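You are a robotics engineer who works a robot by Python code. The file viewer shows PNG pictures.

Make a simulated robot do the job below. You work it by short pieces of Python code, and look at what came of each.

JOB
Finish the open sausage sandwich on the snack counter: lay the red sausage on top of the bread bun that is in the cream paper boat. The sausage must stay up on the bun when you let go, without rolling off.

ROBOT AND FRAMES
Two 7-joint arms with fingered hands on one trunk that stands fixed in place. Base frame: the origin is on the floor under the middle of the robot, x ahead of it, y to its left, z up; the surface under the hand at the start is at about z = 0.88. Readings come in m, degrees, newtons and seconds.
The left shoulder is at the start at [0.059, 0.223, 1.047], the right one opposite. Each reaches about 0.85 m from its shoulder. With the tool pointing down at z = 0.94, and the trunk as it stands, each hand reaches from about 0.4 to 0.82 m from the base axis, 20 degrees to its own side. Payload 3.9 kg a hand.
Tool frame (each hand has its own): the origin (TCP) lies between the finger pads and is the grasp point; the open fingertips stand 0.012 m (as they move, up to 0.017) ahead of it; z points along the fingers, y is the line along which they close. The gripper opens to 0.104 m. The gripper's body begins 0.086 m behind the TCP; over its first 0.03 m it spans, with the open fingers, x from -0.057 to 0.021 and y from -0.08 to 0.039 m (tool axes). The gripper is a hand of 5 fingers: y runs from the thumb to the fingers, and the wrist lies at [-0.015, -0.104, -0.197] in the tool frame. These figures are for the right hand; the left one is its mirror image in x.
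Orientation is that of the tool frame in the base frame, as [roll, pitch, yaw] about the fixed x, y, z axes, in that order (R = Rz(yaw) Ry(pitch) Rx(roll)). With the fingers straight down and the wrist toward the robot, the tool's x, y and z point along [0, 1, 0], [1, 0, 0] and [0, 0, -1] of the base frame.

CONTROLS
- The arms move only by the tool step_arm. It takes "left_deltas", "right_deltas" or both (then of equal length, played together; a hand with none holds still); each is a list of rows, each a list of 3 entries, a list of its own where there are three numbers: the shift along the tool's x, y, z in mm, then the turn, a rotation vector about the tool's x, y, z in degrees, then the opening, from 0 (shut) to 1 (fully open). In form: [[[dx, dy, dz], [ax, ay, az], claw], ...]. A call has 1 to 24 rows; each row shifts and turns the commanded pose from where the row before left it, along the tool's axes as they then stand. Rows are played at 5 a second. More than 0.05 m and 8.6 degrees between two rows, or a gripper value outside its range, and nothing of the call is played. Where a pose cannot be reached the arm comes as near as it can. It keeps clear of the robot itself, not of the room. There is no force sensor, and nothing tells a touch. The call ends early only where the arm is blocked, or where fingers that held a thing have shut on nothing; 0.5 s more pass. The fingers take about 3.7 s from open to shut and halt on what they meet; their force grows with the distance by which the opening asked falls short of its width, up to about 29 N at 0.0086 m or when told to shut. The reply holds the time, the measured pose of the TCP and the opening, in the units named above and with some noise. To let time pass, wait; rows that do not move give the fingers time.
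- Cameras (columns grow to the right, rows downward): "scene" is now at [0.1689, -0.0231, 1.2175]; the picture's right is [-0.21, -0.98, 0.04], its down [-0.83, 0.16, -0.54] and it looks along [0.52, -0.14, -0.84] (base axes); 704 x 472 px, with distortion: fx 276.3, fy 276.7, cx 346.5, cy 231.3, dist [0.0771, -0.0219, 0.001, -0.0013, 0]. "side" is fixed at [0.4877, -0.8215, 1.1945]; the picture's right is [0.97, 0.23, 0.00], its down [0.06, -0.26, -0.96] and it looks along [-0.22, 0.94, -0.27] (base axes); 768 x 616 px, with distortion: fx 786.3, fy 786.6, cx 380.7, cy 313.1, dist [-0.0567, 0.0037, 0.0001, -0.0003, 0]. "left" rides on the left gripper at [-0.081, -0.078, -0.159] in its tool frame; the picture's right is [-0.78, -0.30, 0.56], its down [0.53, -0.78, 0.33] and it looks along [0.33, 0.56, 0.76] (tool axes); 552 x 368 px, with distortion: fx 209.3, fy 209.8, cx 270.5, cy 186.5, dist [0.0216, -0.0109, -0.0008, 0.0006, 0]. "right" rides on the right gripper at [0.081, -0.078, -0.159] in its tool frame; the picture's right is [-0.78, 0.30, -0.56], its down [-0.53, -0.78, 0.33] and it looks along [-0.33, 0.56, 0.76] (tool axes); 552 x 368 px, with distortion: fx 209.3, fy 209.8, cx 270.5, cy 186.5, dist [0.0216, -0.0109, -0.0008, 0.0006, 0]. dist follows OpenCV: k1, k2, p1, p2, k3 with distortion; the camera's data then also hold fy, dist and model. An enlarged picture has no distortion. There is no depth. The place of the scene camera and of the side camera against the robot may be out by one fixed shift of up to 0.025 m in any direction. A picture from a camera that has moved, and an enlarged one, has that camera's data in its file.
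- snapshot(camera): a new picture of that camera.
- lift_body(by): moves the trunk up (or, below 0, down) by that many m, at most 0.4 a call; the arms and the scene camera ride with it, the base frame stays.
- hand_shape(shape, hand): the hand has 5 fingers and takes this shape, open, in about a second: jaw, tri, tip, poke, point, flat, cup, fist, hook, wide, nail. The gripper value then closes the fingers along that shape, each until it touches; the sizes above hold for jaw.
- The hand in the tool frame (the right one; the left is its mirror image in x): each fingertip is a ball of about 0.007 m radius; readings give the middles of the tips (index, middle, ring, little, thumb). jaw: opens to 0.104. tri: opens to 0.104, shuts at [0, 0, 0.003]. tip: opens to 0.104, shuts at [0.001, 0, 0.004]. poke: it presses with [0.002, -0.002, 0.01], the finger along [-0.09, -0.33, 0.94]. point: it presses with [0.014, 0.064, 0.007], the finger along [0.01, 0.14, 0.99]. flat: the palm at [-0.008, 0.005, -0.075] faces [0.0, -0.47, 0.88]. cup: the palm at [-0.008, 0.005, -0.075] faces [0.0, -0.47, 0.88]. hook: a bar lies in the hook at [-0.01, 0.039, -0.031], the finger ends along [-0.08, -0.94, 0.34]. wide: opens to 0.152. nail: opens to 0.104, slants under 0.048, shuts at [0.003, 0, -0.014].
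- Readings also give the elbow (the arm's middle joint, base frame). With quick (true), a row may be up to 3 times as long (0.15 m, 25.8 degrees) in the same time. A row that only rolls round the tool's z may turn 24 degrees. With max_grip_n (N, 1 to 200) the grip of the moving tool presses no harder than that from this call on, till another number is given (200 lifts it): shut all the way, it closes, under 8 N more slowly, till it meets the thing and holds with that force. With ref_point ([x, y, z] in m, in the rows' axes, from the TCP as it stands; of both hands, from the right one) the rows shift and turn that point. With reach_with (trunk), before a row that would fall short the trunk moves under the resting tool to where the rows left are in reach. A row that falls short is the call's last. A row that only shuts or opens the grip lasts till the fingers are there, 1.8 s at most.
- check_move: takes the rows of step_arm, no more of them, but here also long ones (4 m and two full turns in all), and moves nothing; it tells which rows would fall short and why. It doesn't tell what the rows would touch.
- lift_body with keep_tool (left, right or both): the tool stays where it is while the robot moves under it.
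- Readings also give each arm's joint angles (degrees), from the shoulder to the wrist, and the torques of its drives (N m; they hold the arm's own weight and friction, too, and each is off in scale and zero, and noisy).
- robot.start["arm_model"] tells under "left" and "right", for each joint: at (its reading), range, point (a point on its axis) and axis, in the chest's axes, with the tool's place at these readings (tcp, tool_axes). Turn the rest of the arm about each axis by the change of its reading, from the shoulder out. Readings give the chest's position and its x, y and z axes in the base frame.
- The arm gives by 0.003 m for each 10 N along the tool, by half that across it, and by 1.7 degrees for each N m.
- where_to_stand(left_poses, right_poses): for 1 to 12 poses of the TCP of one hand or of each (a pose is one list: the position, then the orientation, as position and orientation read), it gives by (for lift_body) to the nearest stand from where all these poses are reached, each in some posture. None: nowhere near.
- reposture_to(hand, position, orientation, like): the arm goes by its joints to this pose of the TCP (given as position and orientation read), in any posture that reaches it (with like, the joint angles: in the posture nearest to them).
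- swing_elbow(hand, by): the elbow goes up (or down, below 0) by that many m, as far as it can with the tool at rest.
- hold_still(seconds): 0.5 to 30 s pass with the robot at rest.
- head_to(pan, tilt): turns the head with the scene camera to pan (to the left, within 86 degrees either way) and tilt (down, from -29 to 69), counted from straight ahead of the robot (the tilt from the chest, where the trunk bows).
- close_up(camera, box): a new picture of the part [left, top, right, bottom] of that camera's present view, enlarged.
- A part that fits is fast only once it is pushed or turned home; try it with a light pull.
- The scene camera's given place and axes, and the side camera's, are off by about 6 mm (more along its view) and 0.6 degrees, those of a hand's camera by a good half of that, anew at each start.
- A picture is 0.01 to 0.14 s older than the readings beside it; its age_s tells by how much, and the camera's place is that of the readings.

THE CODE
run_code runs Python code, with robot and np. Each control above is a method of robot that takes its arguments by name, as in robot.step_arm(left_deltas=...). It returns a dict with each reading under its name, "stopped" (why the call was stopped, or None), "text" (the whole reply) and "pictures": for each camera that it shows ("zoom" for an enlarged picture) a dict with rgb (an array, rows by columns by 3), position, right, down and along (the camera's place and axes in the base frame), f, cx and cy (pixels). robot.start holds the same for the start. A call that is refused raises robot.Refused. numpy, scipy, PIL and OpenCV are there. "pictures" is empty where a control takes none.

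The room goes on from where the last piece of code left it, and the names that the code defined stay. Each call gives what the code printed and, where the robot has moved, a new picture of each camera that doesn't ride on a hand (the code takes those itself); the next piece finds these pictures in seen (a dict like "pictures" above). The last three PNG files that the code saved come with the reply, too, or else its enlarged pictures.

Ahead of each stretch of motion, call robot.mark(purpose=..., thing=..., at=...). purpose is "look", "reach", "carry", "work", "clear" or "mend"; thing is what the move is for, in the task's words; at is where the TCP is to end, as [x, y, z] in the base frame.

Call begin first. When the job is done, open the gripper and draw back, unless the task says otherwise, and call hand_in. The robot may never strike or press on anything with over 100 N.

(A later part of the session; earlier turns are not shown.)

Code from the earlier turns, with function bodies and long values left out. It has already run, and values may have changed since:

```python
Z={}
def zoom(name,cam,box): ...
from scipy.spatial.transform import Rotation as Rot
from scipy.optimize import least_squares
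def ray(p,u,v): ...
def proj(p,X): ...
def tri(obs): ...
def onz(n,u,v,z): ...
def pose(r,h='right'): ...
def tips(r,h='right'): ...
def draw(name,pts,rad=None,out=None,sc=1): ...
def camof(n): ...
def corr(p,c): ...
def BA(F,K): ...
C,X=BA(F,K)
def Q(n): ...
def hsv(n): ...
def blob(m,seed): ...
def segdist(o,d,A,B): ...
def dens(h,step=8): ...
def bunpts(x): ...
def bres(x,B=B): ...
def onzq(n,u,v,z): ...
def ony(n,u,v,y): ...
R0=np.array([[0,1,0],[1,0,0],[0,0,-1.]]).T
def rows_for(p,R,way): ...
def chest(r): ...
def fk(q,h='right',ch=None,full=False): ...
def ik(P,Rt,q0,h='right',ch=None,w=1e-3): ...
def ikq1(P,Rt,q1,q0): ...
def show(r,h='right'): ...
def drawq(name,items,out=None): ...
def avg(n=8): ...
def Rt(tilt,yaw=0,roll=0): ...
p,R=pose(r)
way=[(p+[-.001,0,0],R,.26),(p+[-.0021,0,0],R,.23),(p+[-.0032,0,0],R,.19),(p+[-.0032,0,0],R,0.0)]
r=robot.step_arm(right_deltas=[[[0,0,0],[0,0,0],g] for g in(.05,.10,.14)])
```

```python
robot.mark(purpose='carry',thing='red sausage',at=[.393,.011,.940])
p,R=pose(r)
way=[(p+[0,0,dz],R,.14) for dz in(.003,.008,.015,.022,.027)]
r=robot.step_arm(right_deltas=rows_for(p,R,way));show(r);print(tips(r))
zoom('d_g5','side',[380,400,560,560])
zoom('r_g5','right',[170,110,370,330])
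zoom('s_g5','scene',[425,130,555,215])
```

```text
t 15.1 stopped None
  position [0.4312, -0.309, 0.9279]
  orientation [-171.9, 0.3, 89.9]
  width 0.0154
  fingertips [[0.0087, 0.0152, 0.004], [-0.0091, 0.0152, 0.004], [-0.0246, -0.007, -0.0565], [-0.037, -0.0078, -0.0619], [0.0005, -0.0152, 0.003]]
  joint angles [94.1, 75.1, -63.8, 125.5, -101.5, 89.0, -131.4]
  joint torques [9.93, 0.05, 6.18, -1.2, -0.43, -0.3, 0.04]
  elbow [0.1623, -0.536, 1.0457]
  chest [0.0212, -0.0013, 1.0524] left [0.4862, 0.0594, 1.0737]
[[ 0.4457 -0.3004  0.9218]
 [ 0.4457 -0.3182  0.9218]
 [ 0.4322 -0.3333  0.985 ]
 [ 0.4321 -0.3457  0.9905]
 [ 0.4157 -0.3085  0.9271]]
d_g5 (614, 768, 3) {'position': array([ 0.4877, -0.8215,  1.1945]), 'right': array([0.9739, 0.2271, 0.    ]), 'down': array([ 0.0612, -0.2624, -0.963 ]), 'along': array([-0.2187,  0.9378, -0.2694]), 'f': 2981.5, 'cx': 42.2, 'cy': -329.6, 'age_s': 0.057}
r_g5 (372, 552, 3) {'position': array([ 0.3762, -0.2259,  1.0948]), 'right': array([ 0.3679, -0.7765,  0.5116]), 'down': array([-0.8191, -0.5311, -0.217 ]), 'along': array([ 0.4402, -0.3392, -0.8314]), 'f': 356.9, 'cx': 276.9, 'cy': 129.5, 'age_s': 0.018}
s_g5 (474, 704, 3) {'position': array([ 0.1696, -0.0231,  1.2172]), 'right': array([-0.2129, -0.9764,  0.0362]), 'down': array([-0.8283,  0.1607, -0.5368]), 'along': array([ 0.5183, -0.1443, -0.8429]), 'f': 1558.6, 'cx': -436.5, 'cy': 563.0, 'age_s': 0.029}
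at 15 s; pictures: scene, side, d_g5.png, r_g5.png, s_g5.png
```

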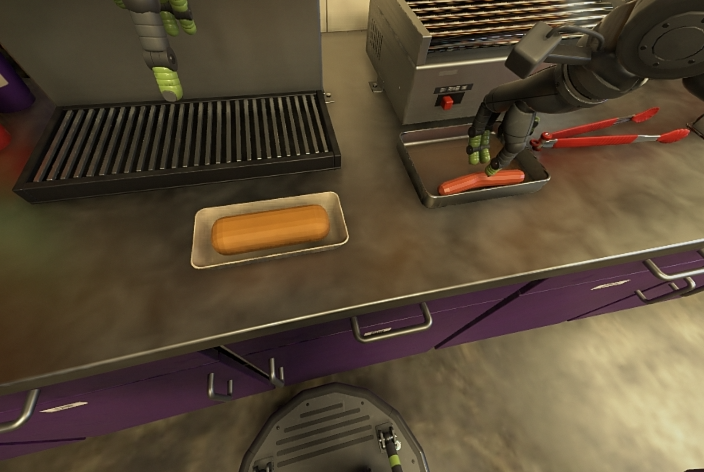

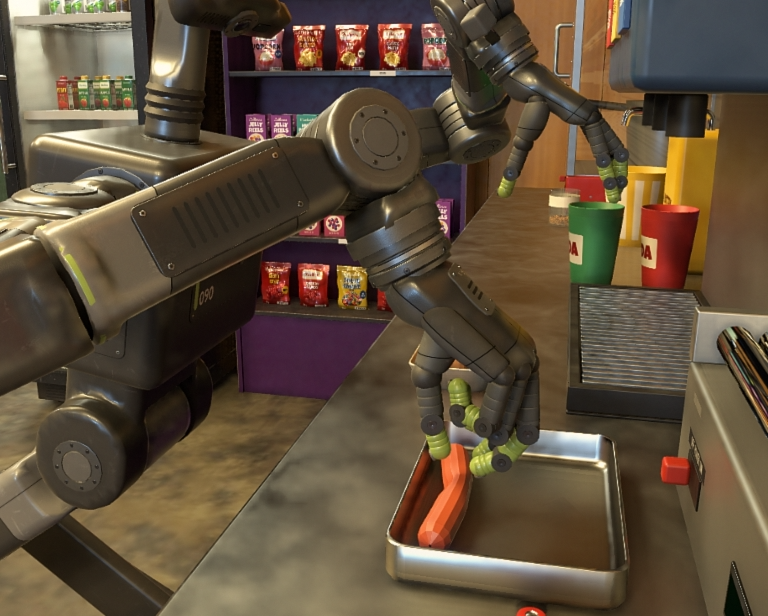

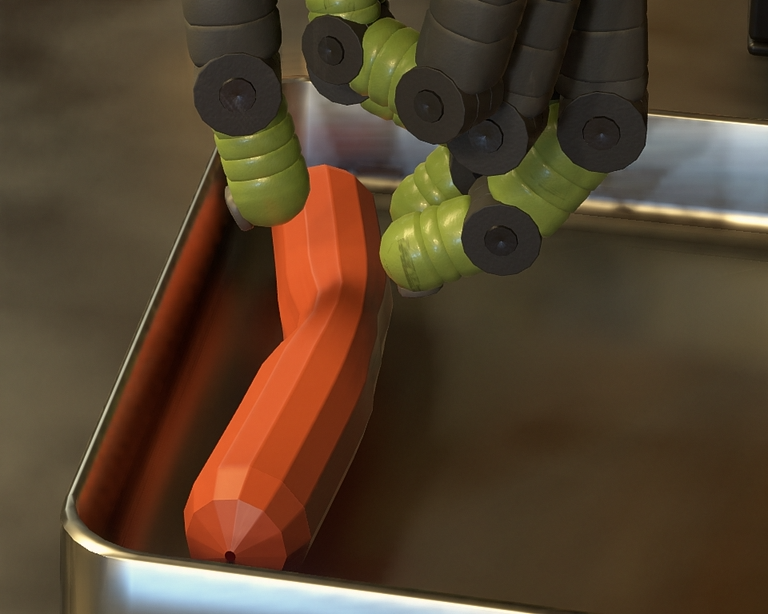

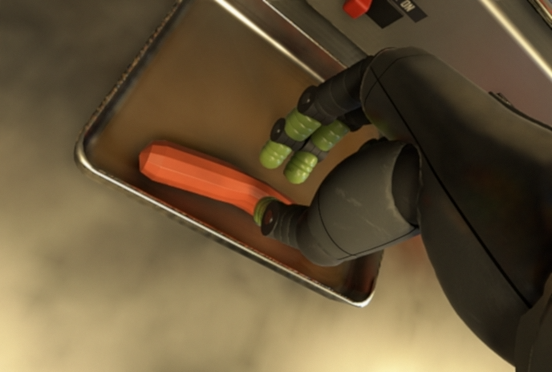

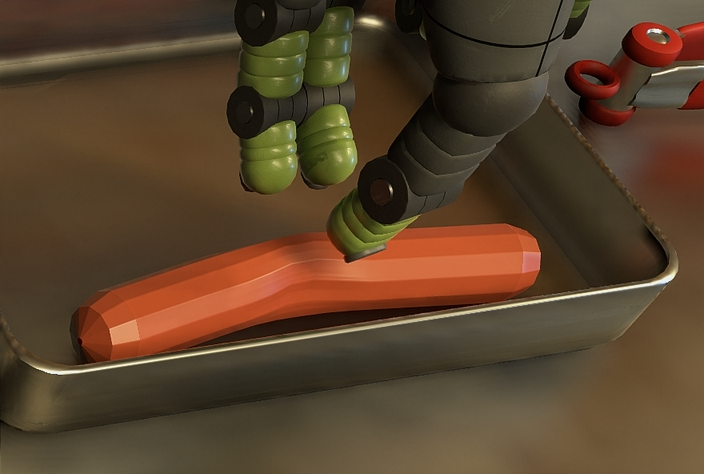

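```python
zoom('d_g6','side',[400,435,500,555])
zoom('s_g6','scene',[435,155,530,210])
zoom('r_g6','right',[165,170,300,260])
```

```text
d_g6 (614, 768, 3) {'position': array([ 0.4877, -0.8215,  1.1945]), 'right': array([0.9739, 0.2271, 0.    ]), 'down': array([ 0.0612, -0.2624, -0.963 ]), 'along': array([-0.2187,  0.9378, -0.2694]), 'f': 3978.1, 'cx': 30.9, 'cy': -617.5, 'age_s': 0.057}
s_g6 (474, 704, 3) {'position': array([ 0.1696, -0.0231,  1.2172]), 'right': array([-0.2129, -0.9764,  0.0362]), 'down': array([-0.8283,  0.1607, -0.5368]), 'along': array([ 0.5183, -0.1443, -0.8429]), 'f': 2131.4, 'cx': -675.6, 'cy': 607.8, 'age_s': 0.029}
r_g6 (372, 552, 3) {'position': array([ 0.3762, -0.2259,  1.0948]), 'right': array([ 0.3679, -0.7765,  0.5116]), 'down': array([-0.8191, -0.5311, -0.217 ]), 'along': array([ 0.4402, -0.3392, -0.8314]), 'f': 858.6, 'cx': 431.2, 'cy': 69.7, 'age_s': 0.018}
at 15 s; pictures: d_g6.png, s_g6.png, r_g6.png
```

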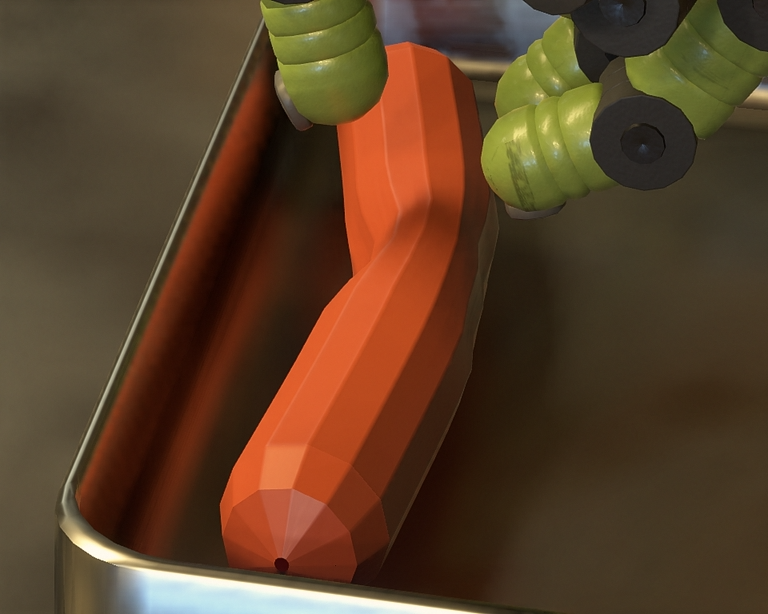

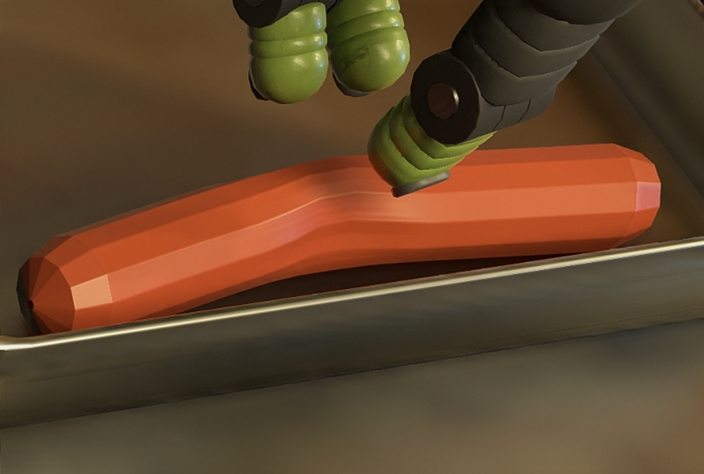

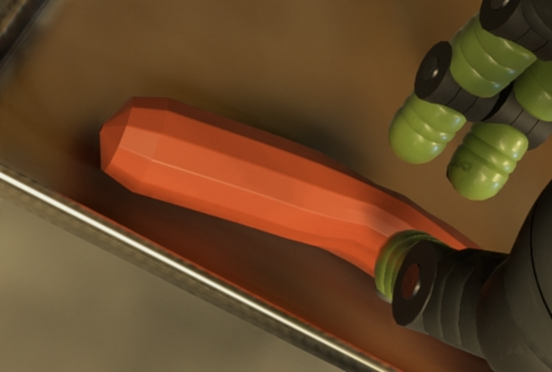

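```python
print('side left edge');
for uv in[(340,140),(346,220),(354,275),(322,315),(270,405),(222,505)]: print(uv,onzq('d_g6',*uv,0.898))
print('side right edge')
for uv in[(478,100),(497,205),(495,255),(481,300),(470,372),(430,460),(390,535)]: print(uv,onzq('d_g6',*uv,0.896))
print('scene far / near edge at axis height')
for uv in[(70,236),(150,205),(240,178),(335,157),(500,149),(610,144)]: print(uv,onzq('s_g6',*uv,0.904))
for uv in[(180,312),(290,277),(390,263),(500,257),(600,250)]: print(uv,onzq('s_g6',*uv,0.890))
def triq(obs):
    A=np.zeros((3,3));b=np.zeros(3);R=[]
    for n,u,v in obs:
        o,d=ray(Q(n),u,v);M=np.eye(3)-np.outer(d,d);A+=M;b+=M@o;R.append((o,M))
    X=np.linalg.solve(A,b)
    return X,[round(float(np.linalg.norm(M@(X-o))*1000),1) for o,M in R]
print(triq([('d_g6',282,565),('s_g6',660,195)]),triq([('s_g6',30,304),('r_g6',100,135)]),onzq('s_g6',30,304,.897))
print(triq([('d_g6',400,215),('s_g6',322,198),('r_g6',360,225)]))
```

```text
side left edge
(340, 140) [ 0.4122 -0.2669  0.898 ]
(346, 220) [ 0.4171 -0.2926  0.898 ]
(354, 275) [ 0.4209 -0.309   0.898 ]
(322, 315) [ 0.4183 -0.3216  0.898 ]
(270, 405) [ 0.4154 -0.3477  0.898 ]
(222, 505) [ 0.4137 -0.3739  0.898 ]
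side right edge
(478, 100) [ 0.4307 -0.2436  0.896 ]
(497, 205) [ 0.438  -0.2785  0.896 ]
(495, 255) [ 0.4396 -0.2943  0.896 ]
(481, 300) [ 0.4392 -0.3082  0.896 ]
(470, 372) [ 0.4402 -0.3288  0.896 ]
(430, 460) [ 0.438  -0.3531  0.896 ]
(390, 535) [ 0.4354 -0.3724  0.896 ]
scene far / near edge at axis height
(70, 236) [ 0.4287 -0.2501  0.904 ]
(150, 205) [ 0.4338 -0.2698  0.904 ]
(240, 178) [ 0.4376 -0.2916  0.904 ]
(335, 157) [ 0.4398 -0.3143  0.904 ]
(500, 149) [ 0.4359 -0.3504  0.904 ]
(610, 144) [ 0.4332 -0.3748  0.904 ]
(180, 312) [ 0.4163 -0.2743  0.89  ]
(290, 277) [ 0.4212 -0.3014  0.89  ]
(390, 263) [ 0.4211 -0.3244  0.89  ]
(500, 257) [ 0.4185 -0.3487  0.89  ]
(600, 250) [ 0.4166 -0.3712  0.89  ]
(array([ 0.4233, -0.3849,  0.8973]), [0.1, 0.1]) (array([ 0.4186, -0.2393,  0.8973]), [0.3, 0.3]) [ 0.4185 -0.2397  0.897 ]
(array([ 0.4273, -0.3023,  0.9058]), [1.1, 1.7, 2.0])
at 15 s; pictures: none, as the robot has not moved
```

```python
robot.mark(purpose='mend',thing='red sausage',at=[.4315,-.310,.899])
p,R=pose(r)
way=[([.432,-.3095,.926],Rt(7),.19),([.4328,-.310,.922],Rt(6),.24),([.433,-.310,.914],Rt(5),.25),([.433,-.310,.906],Rt(4.5),.25),([.433,-.310,.901],Rt(4),.25),([.4328,-.310,.899],Rt(4),.25),
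([.4322,-.310,.899],Rt(3.5),.21),([.4316,-.310,.899],Rt(3),.17),([.4313,-.310,.899],Rt(3),.13),([.4313,-.310,.899],Rt(3),.09)]
r=robot.step_arm(right_deltas=rows_for(p,R,way));show(r);print(tips(r))
zoom('d_g7','side',[380,420,560,580])
zoom('r_g7','right',[170,110,370,330])
zoom('s_g7','scene',[425,130,555,215])
```

```text
t 18.0 stopped None
  position [0.4326, -0.3104, 0.8988]
  orientation [-177.0, -0.2, 89.8]
  width 0.0166
  fingertips [[0.0092, 0.014, 0.0035], [-0.009, 0.0145, 0.0029], [-0.0255, -0.0073, -0.0621], [-0.036, -0.0062, -0.069], [0.0009, -0.0106, 0.001]]
  joint angles [88.8, 79.8, -65.6, 130.5, -109.0, 79.7, -129.0]
  joint torques [8.9, 1.35, 5.54, -0.07, -0.56, -0.44, 0.03]
  elbow [0.1339, -0.5434, 1.0382]
  chest [0.0211, -0.0014, 1.0524] left [0.4862, 0.0594, 1.0737]
[[ 0.4464 -0.3012  0.8946]
 [ 0.4469 -0.3194  0.8951]
 [ 0.4285 -0.3361  0.9611]
 [ 0.4299 -0.3466  0.9679]
 [ 0.422  -0.3095  0.8984]]
d_g7 (614, 768, 3) {'position': array([ 0.4877, -0.8215,  1.1945]), 'right': array([0.9739, 0.2271, 0.    ]), 'down': array([ 0.0612, -0.2624, -0.963 ]), 'along': array([-0.2187,  0.9378, -0.2694]), 'f': 2973.8, 'cx': 42.8, 'cy': -404.6, 'age_s': 0.109}
r_g7 (372, 552, 3) {'position': array([ 0.3615, -0.23  ,  1.0619]), 'right': array([ 0.3217, -0.7785,  0.5389]), 'down': array([-0.7956, -0.5309, -0.2919]), 'along': array([ 0.5133, -0.3349, -0.7902]), 'f': 356.9, 'cx': 276.9, 'cy': 129.5, 'age_s': 0.036}
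s_g7 (474, 704, 3) {'position': array([ 0.1695, -0.0232,  1.2172]), 'right': array([-0.2129, -0.9764,  0.0361]), 'down': array([-0.8282,  0.1607, -0.5369]), 'along': array([ 0.5184, -0.1442, -0.8429]), 'f': 1558.6, 'cx': -436.5, 'cy': 563.0, 'age_s': 0.047}
at 18 s; pictures: scene, side, d_g7.png, r_g7.png, s_g7.png
```

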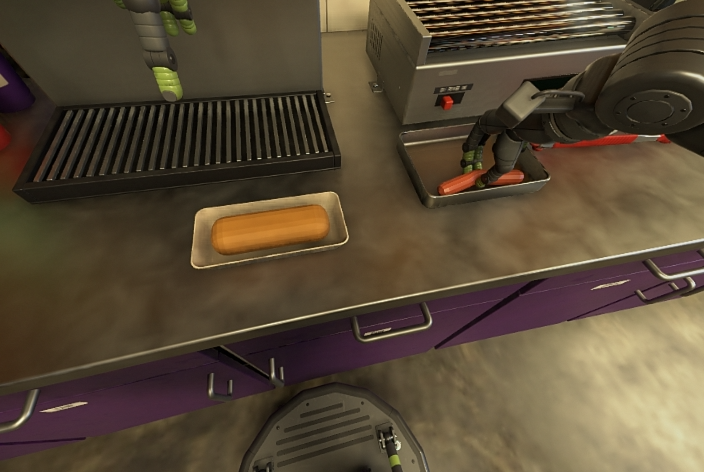

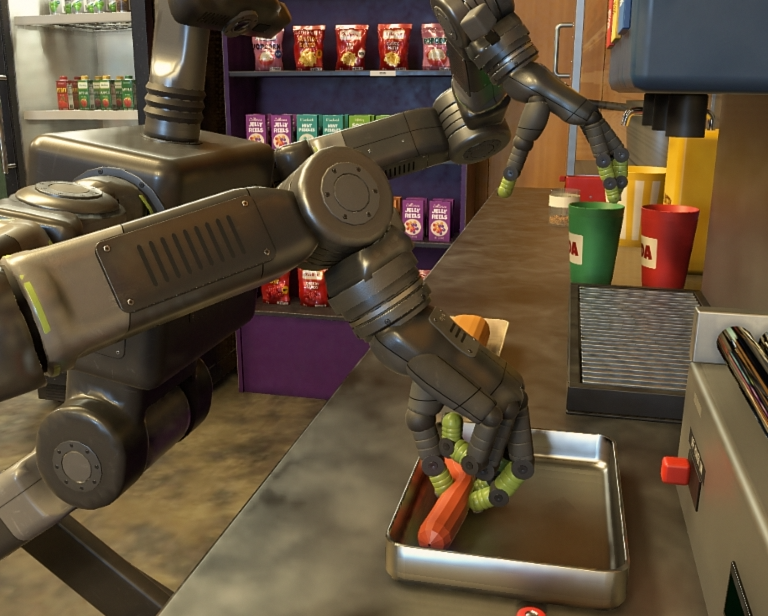

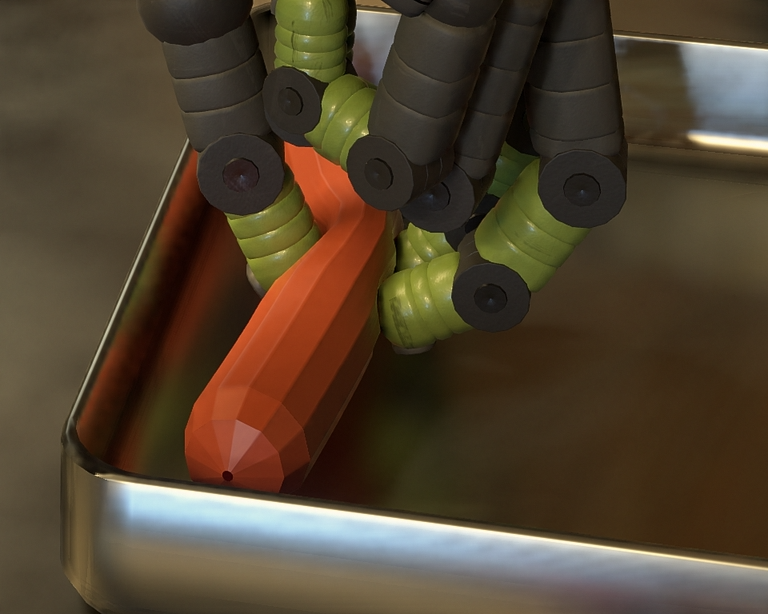

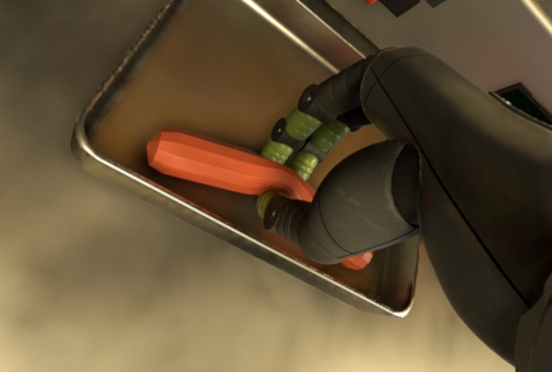

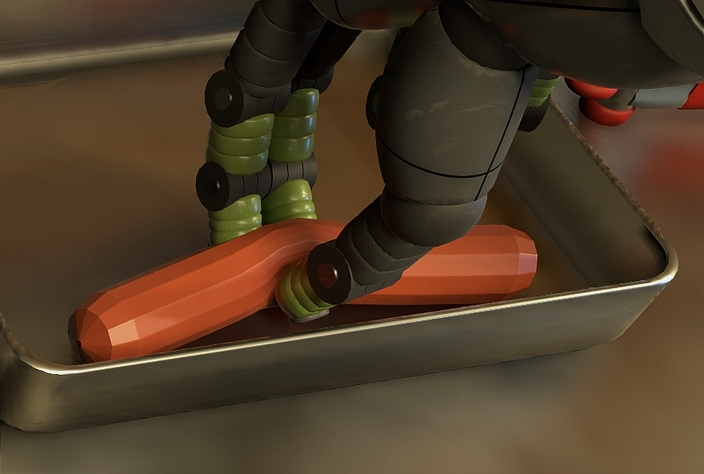

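```python
robot.mark(purpose='carry',thing='red sausage',at=[.395,.011,.940])
p,R=pose(r)
way=[(p+[0.0005,0,dz],R,.09) for dz in(.002,.006,.012,.019,.026,.032)]
r=robot.step_arm(right_deltas=rows_for(p,R,way));show(r);print(tips(r))
zoom('d_g8','side',[380,400,560,560])
zoom('r_g8','right',[170,110,370,330])
zoom('s_g8','scene',[425,130,555,215])
```

```text
t 19.7 stopped None
  position [0.434, -0.3124, 0.9314]
  orientation [-177.0, -0.2, 89.8]
  width 0.0166
  fingertips [[0.0092, 0.014, 0.0035], [-0.009, 0.0145, 0.0029], [-0.0253, -0.0042, -0.0657], [-0.0361, -0.0046, -0.0708], [0.0009, -0.0106, 0.001]]
  joint angles [92.3, 78.2, -62.4, 128.6, -104.5, 84.5, -130.7]
  joint torques [9.04, 0.56, 6.14, -0.75, -0.59, -0.45, 0.06]
  elbow [0.1458, -0.5377, 1.0444]
  chest [0.0212, -0.0014, 1.0524] left [0.4863, 0.0594, 1.0737]
[[ 0.4478 -0.3032  0.9272]
 [ 0.4483 -0.3214  0.9277]
 [ 0.4332 -0.3379  0.9971]
 [ 0.433  -0.3487  1.0022]
 [ 0.4234 -0.3115  0.931 ]]
d_g8 (614, 768, 3) {'position': array([ 0.4877, -0.8215,  1.1945]), 'right': array([0.9739, 0.2271, 0.    ]), 'down': array([ 0.0612, -0.2624, -0.963 ]), 'along': array([-0.2187,  0.9378, -0.2694]), 'f': 2981.5, 'cx': 42.2, 'cy': -329.6, 'age_s': 0.109}
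r_g8 (372, 552, 3) {'position': array([ 0.3643, -0.2297,  1.0931]), 'right': array([ 0.3215, -0.7795,  0.5377]), 'down': array([-0.7953, -0.5304, -0.2934]), 'along': array([ 0.5138, -0.3333, -0.7905]), 'f': 356.9, 'cx': 276.9, 'cy': 129.5, 'age_s': 0.036}
s_g8 (474, 704, 3) {'position': array([ 0.1696, -0.0232,  1.2172]), 'right': array([-0.2129, -0.9764,  0.0361]), 'down': array([-0.8282,  0.1607, -0.5368]), 'along': array([ 0.5183, -0.1442, -0.8429]), 'f': 1558.6, 'cx': -436.5, 'cy': 563.0, 'age_s': 0.048}
at 20 s; pictures: scene, side, d_g8.png, r_g8.png, s_g8.png
```

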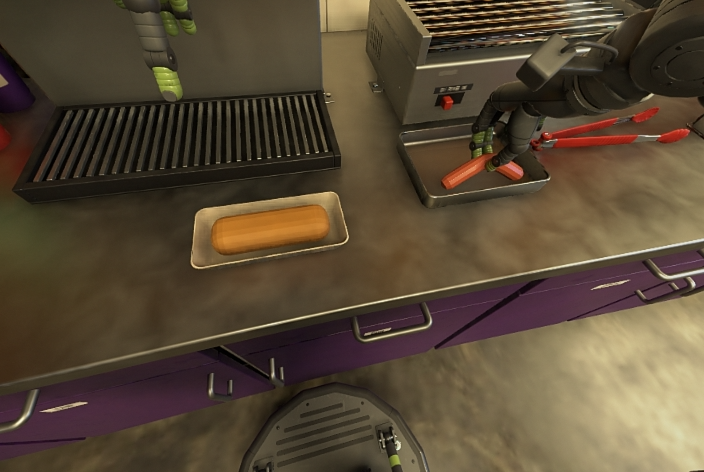

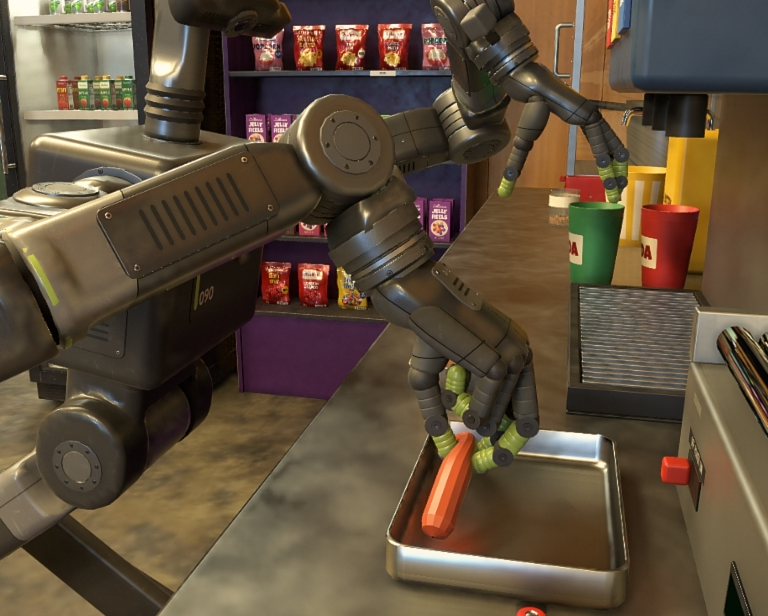

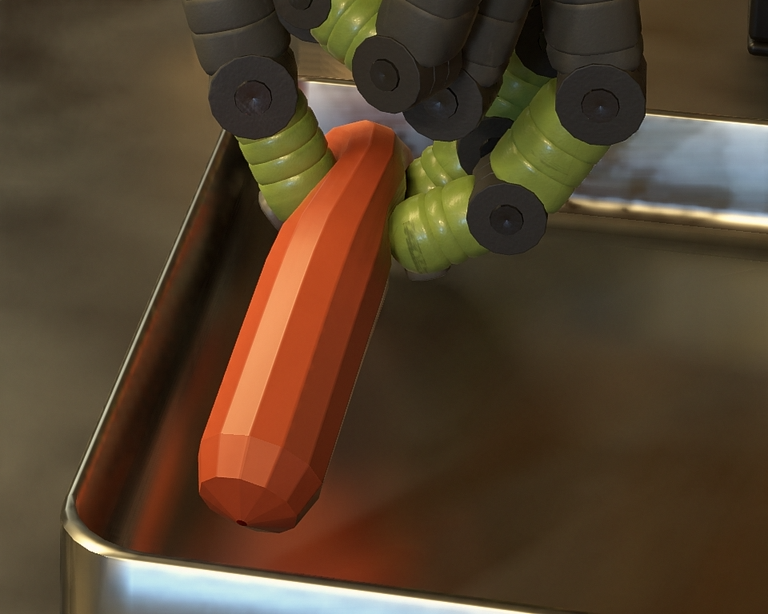

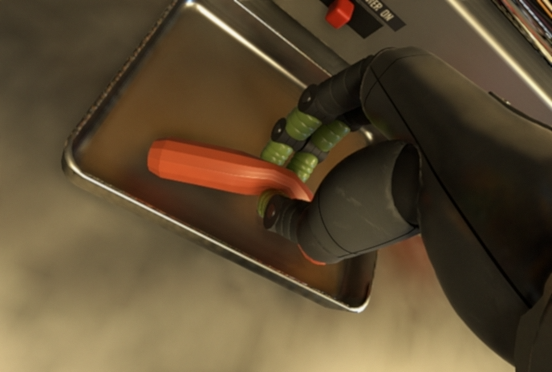

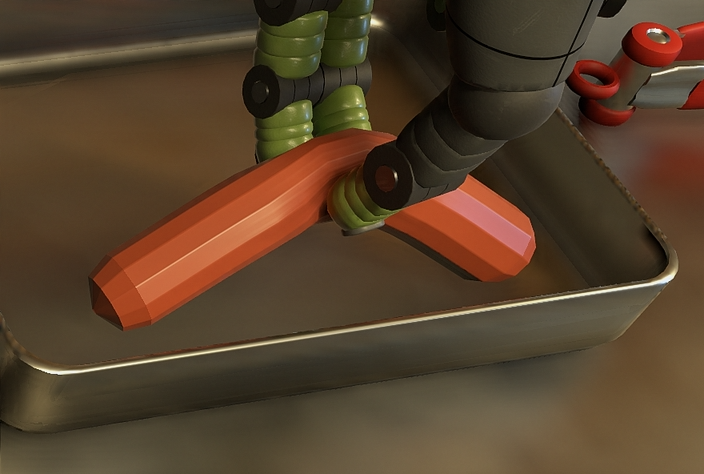

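```python
e1=triq([('d_g8',242,523),('s_g8',528,264)]);e2=triq([('s_g8',93,311),('r_g8',147,163)])
p,R=pose(r);print(e1,e2,p)
print('low',ony('d_g8',280,532,-.369))
from scipy.interpolate import PchipInterpolator
def smooth(pts,n):
    pts=np.array(pts,float);d=np.r_[0,np.cumsum(np.linalg.norm(np.diff(pts,axis=0),axis=1))]
    f=PchipInterpolator(d,pts);t=np.arange(1,n+1)/n;u=3*t**2-2*t**3
    return f(u*d[-1]),u
P,u=smooth([p,[.433,-.308,.958],[.428,-.275,.975],[.403,-.12,.980],[.396,-.04,.979],[.395,.011,.976]],20)
way=[(Pi,Rt(3),.09) for Pi in P];rows=rows_for(p,R,way)
print(P);print(robot.check_move(right_deltas=rows)['text'])
```

```text
(array([ 0.4229, -0.3785,  0.8993]), [1.5, 1.5]) (array([ 0.4244, -0.2459,  0.9005]), [1.1, 1.1]) [ 0.434  -0.3124  0.9314]
low [ 0.4295 -0.369   0.8935]
[[ 0.434  -0.3123  0.9345]
 [ 0.4338 -0.3117  0.9428]
 [ 0.4333 -0.3094  0.954 ]
 [ 0.4321 -0.3028  0.9641]
 [ 0.4294 -0.2845  0.9731]
 [ 0.4262 -0.264   0.9758]
 [ 0.4225 -0.2419  0.9772]
 [ 0.4182 -0.2176  0.9783]
 [ 0.4136 -0.1918  0.9791]
 [ 0.4092 -0.1652  0.9797]
 [ 0.4053 -0.1386  0.9799]
 [ 0.4022 -0.1129  0.98  ]
 [ 0.3995 -0.0882  0.9798]
 [ 0.3974 -0.0651  0.9795]
 [ 0.3961 -0.044   0.9791]
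 [ 0.3956 -0.0256  0.9785]
 [ 0.3952 -0.0104  0.9776]
 [ 0.3951  0.0011  0.9768]
 [ 0.395   0.0084  0.9762]
 [ 0.395   0.011   0.976 ]]
every row is in reach
right fingertips at the last pose, as now bent (base frame): [[0.407, 0.021, 0.973], [0.407, 0.003, 0.973], [0.393, -0.013, 1.042], [0.392, -0.025, 1.046], [0.382, 0.013, 0.976]]
at 20 s; pictures: scene, side
```

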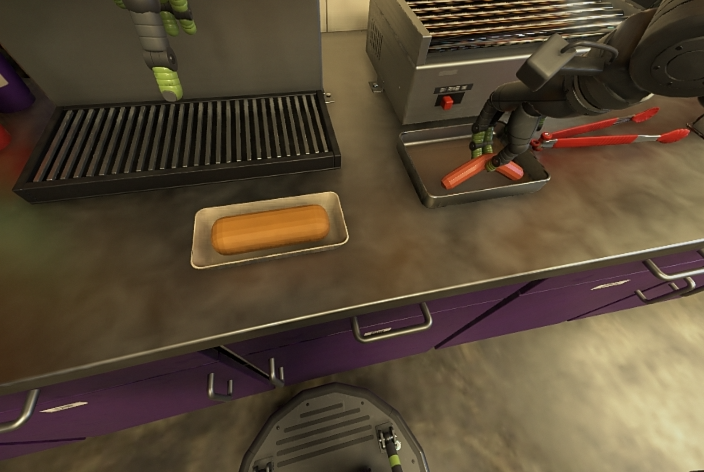

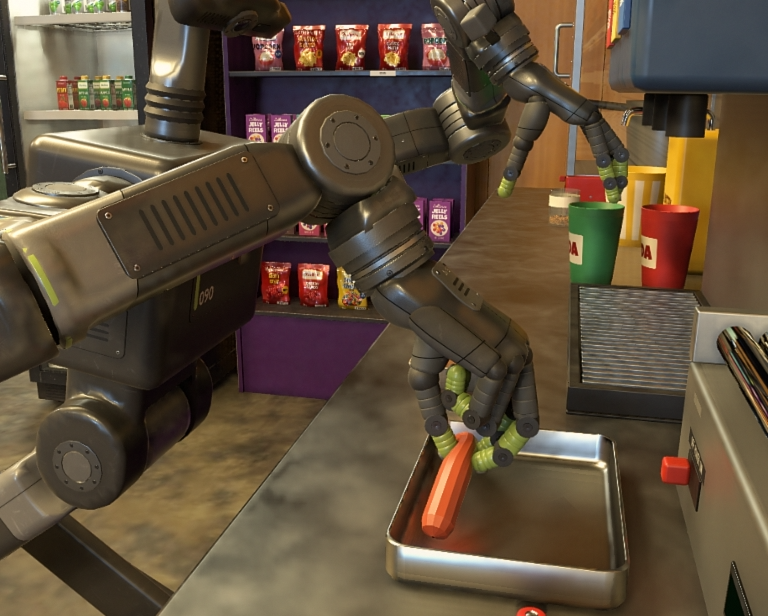

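```python
robot.mark(purpose='carry',thing='red sausage',at=[.395,.011,.976])
r=robot.step_arm(right_deltas=rows);show(r);print(tips(r))
zoom('d_c1','side',[400,265,530,385])
zoom('l_c1','left',[310,220,545,368])
zoom('r_c1','right',[150,130,370,310])
```

```text
t 24.8 stopped None
  position [0.3921, 0.0117, 0.9763]
  orientation [-177.0, -0.1, 90.3]
  width 0.0166
  fingertips [[0.0091, 0.0126, 0.0022], [-0.009, 0.0145, 0.0029], [-0.0253, -0.0042, -0.0657], [-0.0361, -0.0046, -0.0708], [0.0009, -0.0106, 0.001]]
  joint angles [122.3, 17.3, -83.2, 120.3, -98.1, 98.2, -78.4]
  joint torques [12.76, 0.57, 6.03, -1.82, -0.78, 0.14, 0.08]
  elbow [0.3524, -0.304, 1.1674]
  chest [0.0228, 0.0017, 1.0525] left [0.4874, 0.0595, 1.0736]
[[ 0.4045  0.0209  0.9735]
 [ 0.4065  0.0028  0.9726]
 [ 0.3915 -0.0137  1.0421]
 [ 0.3914 -0.0245  1.0472]
 [ 0.3815  0.0125  0.9759]]
d_c1 (614, 768, 3) {'position': array([ 0.4877, -0.8215,  1.1945]), 'right': array([0.9739, 0.2271, 0.    ]), 'down': array([ 0.0612, -0.2624, -0.963 ]), 'along': array([-0.2187,  0.9378, -0.2694]), 'f': 4017.0, 'cx': -47.9, 'cy': 246.0, 'age_s': 0.111}
l_c1 (372, 552, 3) {'position': array([ 0.4076, -0.0221,  1.2325]), 'right': array([-0.2975, -0.7759, -0.5563]), 'down': array([-0.7777,  0.5348, -0.3303]), 'along': array([ 0.5538,  0.3344, -0.7625]), 'f': 482.6, 'cx': -90.1, 'cy': -64.8, 'age_s': 0.045}
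r_c1 (372, 552, 3) {'position': array([0.3207, 0.0926, 1.1391]), 'right': array([ 0.3296, -0.7766,  0.5368]), 'down': array([-0.7905, -0.5379, -0.2928]), 'along': array([ 0.5162, -0.3278, -0.7913]), 'f': 435.4, 'cx': 297.6, 'cy': 117.0, 'age_s': 0.038}
at 25 s; pictures: scene, side, d_c1.png, l_c1.png, r_c1.png
```

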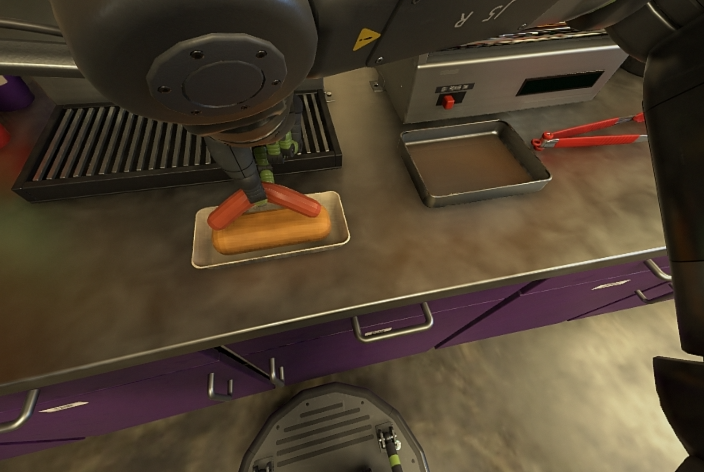

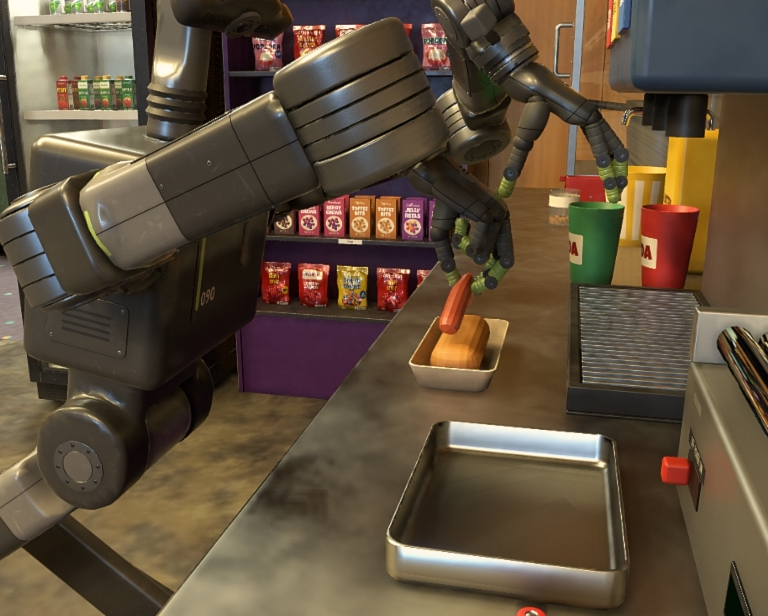

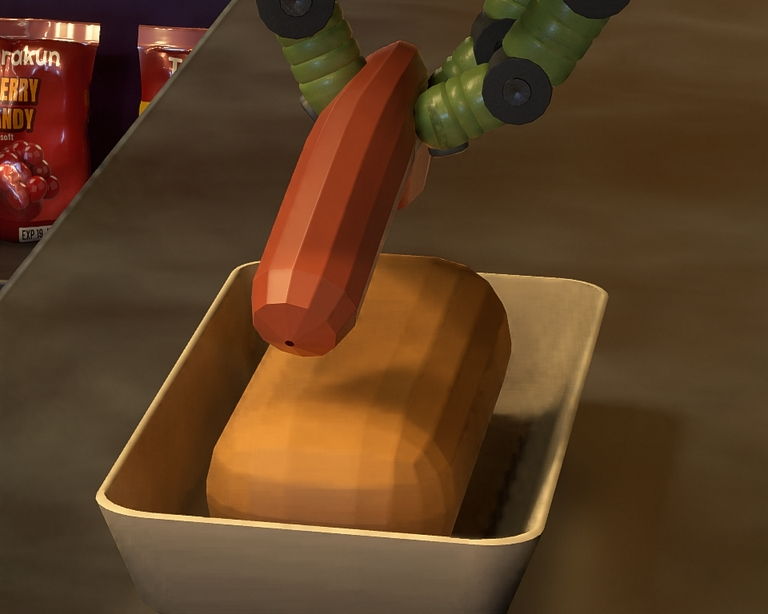

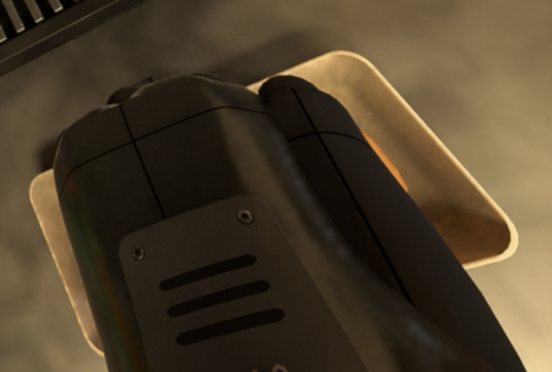

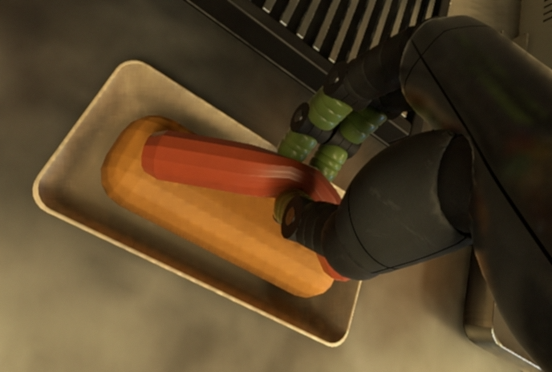

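```python
zoom('s_c1','scene',[185,165,355,280])
it=[(X[k],.001) for k in X if k.startswith('boat')]+[(np.array([.3908,y,.924]),.0007) for y in np.linspace(-.046,.068,7)]
for n in['d_c1','r_c1','s_c1']: drawq(n,it)
```

```text
s_c1 (474, 704, 3) {'position': array([ 0.1708, -0.0213,  1.2161]), 'right': array([-0.2128, -0.9763,  0.0381]), 'down': array([-0.8292,  0.1598, -0.5355]), 'along': array([ 0.5168, -0.1456, -0.8436]), 'f': 1143.6, 'cx': 660.4, 'cy': 272.9, 'age_s': 0.017}
at 25 s; pictures: d_c1.png, r_c1.png, s_c1.png
```

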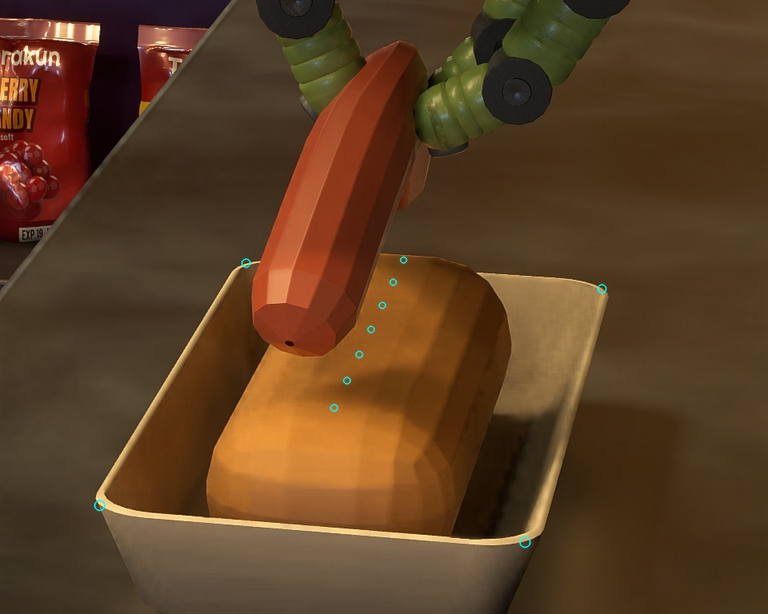

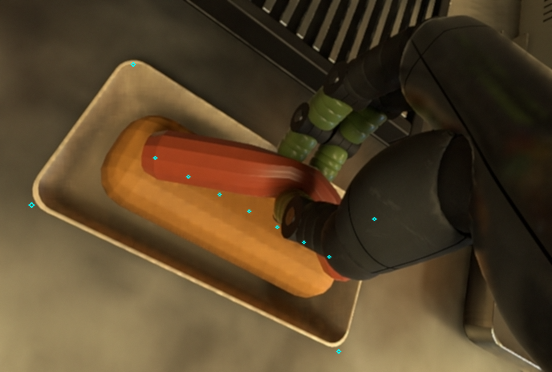

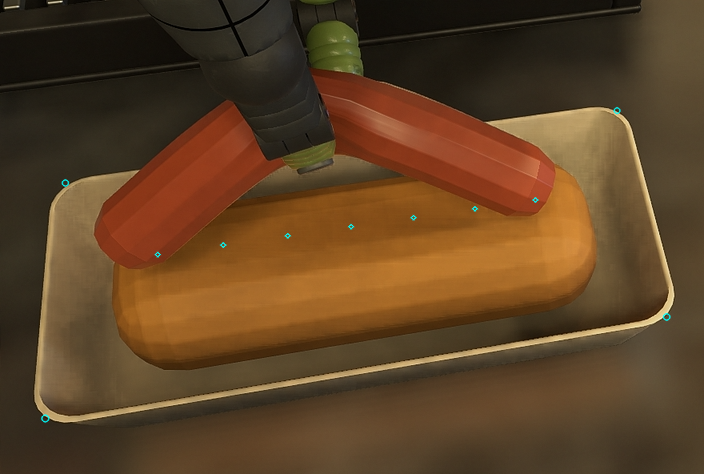

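```python
QQ={}
def reg(n,obs):
    q0=corr(Z[n],C[camof(n)])
    def f(c):
        q=corr(q0,c);return np.r_[np.concatenate([(proj(q,X[k])[0]-uv)*((X[k]-q['position'])@q['along'])/q['f']/.001 for k,uv in obs.items()]),c[:3]/.003,c[3:]/.006]
    o=least_squares(f,np.zeros(6),x_scale=.01);QQ[n]=corr(q0,o.x);print(n,o.x,o.fun[:-6].round(1))
def Q(n): return QQ.get(n) or corr(Z[n],C[camof(n)])
reg('s_c1',{'boat+x+y':(61,186),'boat+x-y':(620,112),'boat-x-y':(670,311),'boat-x+y':(42,413)})
reg('r_c1',{'boat+x+y':(131,61),'boat-x+y':(34,198),'boat-x-y':(341,344)})
print('-y',triq([('d_c1',289,343),('s_c1',548,201)]))
print('+y',triq([('s_c1',104,258),('r_c1',141,163)]))
for uv,y in[((305,305),-.046),((253,295),-.044),((360,308),-.044),((430,155),.068),((428,80),.011),((396,42),.011),((288,185),-.02),((397,200),-.02)]: print(uv,ony('d_c1',*uv,y))
```

```text
s_c1 [-0.0007  0.0012  0.0017  0.0024  0.0006  0.001 ] [ 0.9 -1.4 -0.8 -1.1 -0.6  1.3  0.4  1.4]
r_c1 [-0.0001  0.0023 -0.0007 -0.0028 -0.0002  0.0057] [ 1.2 -0.7 -0.4  0.6 -0.8  0.3]
-y (array([ 0.3807, -0.0483,  0.9371]), [1.0, 1.0])
+y (array([0.3754, 0.0741, 0.9467]), [0.4, 0.4])
(305, 305) [ 0.3842 -0.046   0.9453]
(253, 295) [ 0.3732 -0.044   0.9461]
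(360, 308) [ 0.3952 -0.044   0.945 ]
(430, 155) [0.396  0.068  0.9493]
(428, 80) [0.4011 0.011  0.9803]
(396, 42) [0.394  0.011  0.9881]
(288, 185) [ 0.3762 -0.02    0.9634]
(397, 200) [ 0.3991 -0.02    0.9617]
at 25 s; pictures: none, as the robot has not moved
```

```python
robot.mark(purpose='carry',thing='red sausage',at=[.3968,.011,.939])
p,R=pose(r)
way=[(p+d,R,.09) for d in([.002,-.0005,-.002],[.004,-.001,-.005],[.0047,-.001,-.009],[.0047,-.001,-.013],[.0047,-.001,-.017],[.0047,-.001,-.020])]
r=robot.step_arm(right_deltas=rows_for(p,R,way));show(r);print(tips(r))
zoom('d_c2','side',[400,275,530,385])
zoom('s_c2','scene',[185,165,355,280])
zoom('r_c2','right',[150,130,370,310])
```

```text
t 26.2 stopped None
  position [0.3963, 0.0097, 0.956]
  orientation [-176.9, -0.1, 90.4]
  width 0.0166
  fingertips [[0.0091, 0.0126, 0.0022], [-0.0082, 0.0133, 0.0031], [-0.0253, -0.0042, -0.0657], [-0.0361, -0.0046, -0.0708], [0.0009, -0.0106, 0.001]]
  joint angles [120.2, 17.7, -85.3, 121.4, -101.2, 96.9, -77.7]
  joint torques [13.05, -0.1, 5.44, -1.62, -0.78, 0.07, 0.15]
  elbow [0.3561, -0.3065, 1.1567]
  chest [0.0228, 0.0017, 1.0525] left [0.4873, 0.0595, 1.0736]
[[ 0.4087  0.0189  0.9531]
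 [ 0.4095  0.0016  0.9522]
 [ 0.3958 -0.0157  1.0218]
 [ 0.3958 -0.0265  1.0269]
 [ 0.3857  0.0105  0.9556]]
d_c2 (614, 768, 3) {'position': array([ 0.4877, -0.8215,  1.1945]), 'right': array([0.9739, 0.2271, 0.    ]), 'down': array([ 0.0612, -0.2624, -0.963 ]), 'along': array([-0.2187,  0.9378, -0.2694]), 'f': 4382.2, 'cx': -87.1, 'cy': 212.5, 'age_s': 0.095}
s_c2 (474, 704, 3) {'position': array([ 0.1709, -0.0213,  1.2161]), 'right': array([-0.2128, -0.9763,  0.0381]), 'down': array([-0.8293,  0.1599, -0.5355]), 'along': array([ 0.5168, -0.1456, -0.8437]), 'f': 1143.6, 'cx': 660.4, 'cy': 272.9, 'age_s': 0.034}
r_c2 (372, 552, 3) {'position': array([0.3259, 0.091 , 1.1185]), 'right': array([ 0.3295, -0.7758,  0.5381]), 'down': array([-0.7912, -0.5379, -0.2911]), 'along': array([ 0.5152, -0.3299, -0.791 ]), 'f': 435.4, 'cx': 297.6, 'cy': 117.0, 'age_s': 0.022}
at 26 s; pictures: scene, side, d_c2.png, s_c2.png, r_c2.png
```

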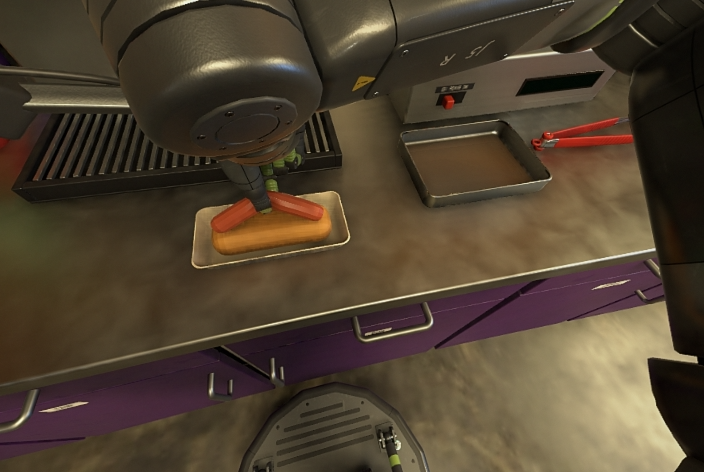

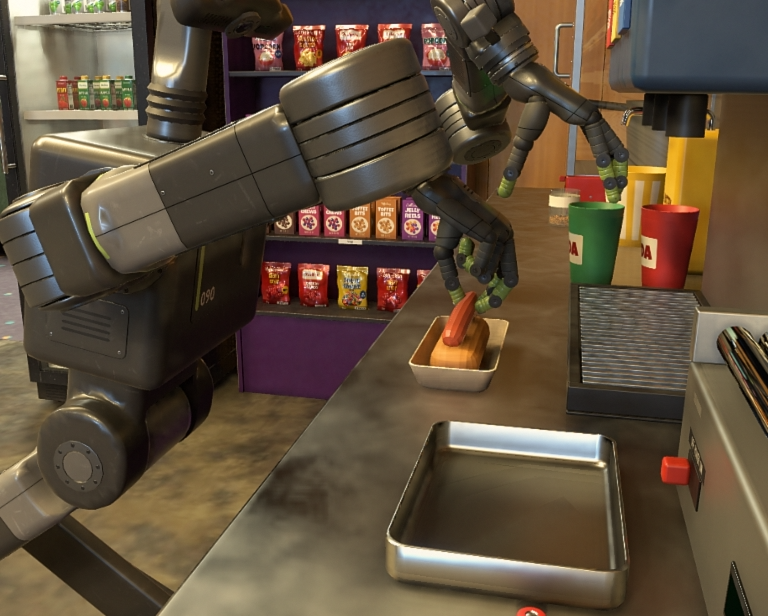

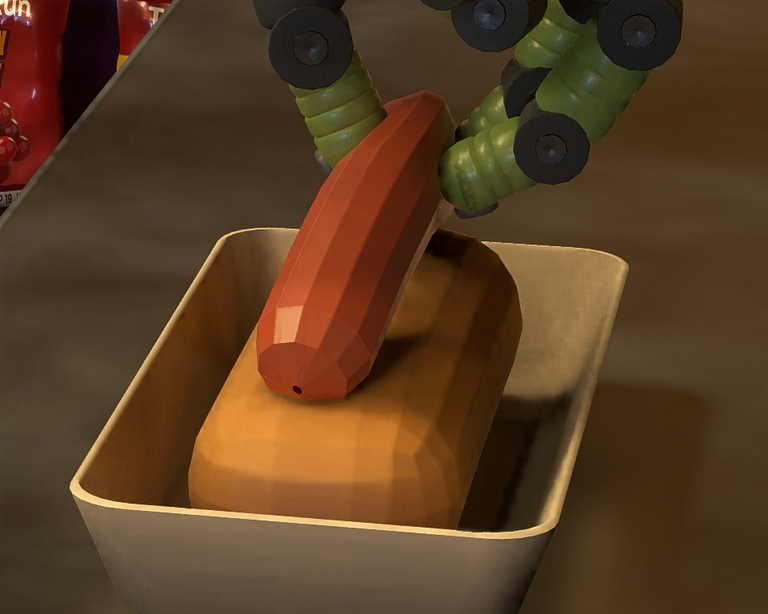

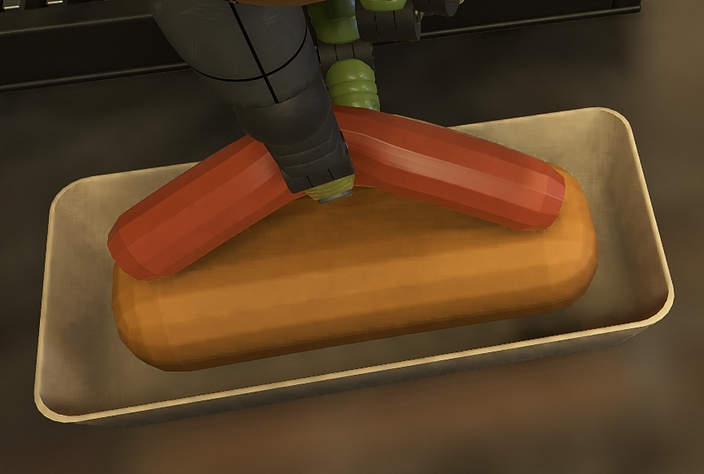

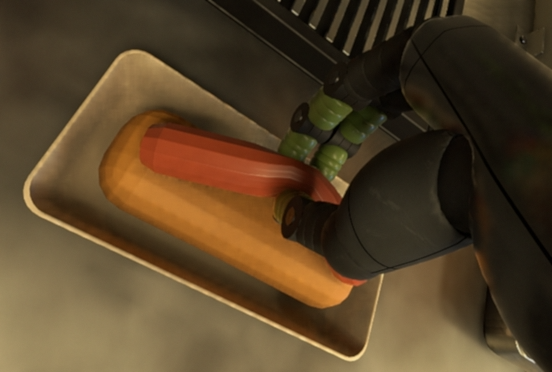

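```python
robot.mark(purpose='carry',thing='red sausage',at=[.3965,.010,.9385])
p,R=pose(r)
way=[(p+[.0002,0,dz],R,.09) for dz in(-.003,-.007,-.011,-.014,-.016,-.0175)]
r=robot.step_arm(right_deltas=rows_for(p,R,way));show(r);print(tips(r))
zoom('d_c3','side',[400,275,530,385])
zoom('s_c3','scene',[185,165,355,280])
zoom('r_c3','right',[150,130,370,310])
```

```text
t 27.7 stopped None
  position [0.3977, 0.0112, 0.9381]
  orientation [-176.9, -0.1, 90.4]
  width 0.0166
  fingertips [[0.0091, 0.0126, 0.0022], [-0.0082, 0.0133, 0.0031], [-0.0253, -0.0042, -0.0657], [-0.0361, -0.0046, -0.0708], [0.0009, -0.0106, 0.001]]
  joint angles [118.5, 17.5, -87.2, 122.4, -103.7, 96.0, -76.5]
  joint torques [13.23, -0.07, 5.49, -2.04, -0.75, 0.13, 0.12]
  elbow [0.3606, -0.3052, 1.1477]
  chest [0.0228, 0.0017, 1.0525] left [0.4873, 0.0595, 1.0736]
[[ 0.4101  0.0204  0.9352]
 [ 0.4109  0.0031  0.9343]
 [ 0.3972 -0.0142  1.0039]
 [ 0.3972 -0.025   1.009 ]
 [ 0.3871  0.012   0.9377]]
d_c3 (614, 768, 3) {'position': array([ 0.4877, -0.8215,  1.1945]), 'right': array([0.9739, 0.2271, 0.    ]), 'down': array([ 0.0612, -0.2624, -0.963 ]), 'along': array([-0.2187,  0.9378, -0.2694]), 'f': 4382.2, 'cx': -87.1, 'cy': 212.5, 'age_s': 0.062}
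s_c3 (474, 704, 3) {'position': array([ 0.1709, -0.0213,  1.2161]), 'right': array([-0.2128, -0.9763,  0.0381]), 'down': array([-0.8292,  0.1599, -0.5355]), 'along': array([ 0.5168, -0.1456, -0.8437]), 'f': 1143.6, 'cx': 660.4, 'cy': 272.9, 'age_s': 0.034}
r_c3 (372, 552, 3) {'position': array([0.3264, 0.0913, 1.1001]), 'right': array([ 0.3277, -0.7754,  0.5398]), 'down': array([-0.7909, -0.5376, -0.292 ]), 'along': array([ 0.5167, -0.3313, -0.7895]), 'f': 435.4, 'cx': 297.6, 'cy': 117.0, 'age_s': 0.023}
at 28 s; pictures: scene, side, d_c3.png, s_c3.png, r_c3.png
```

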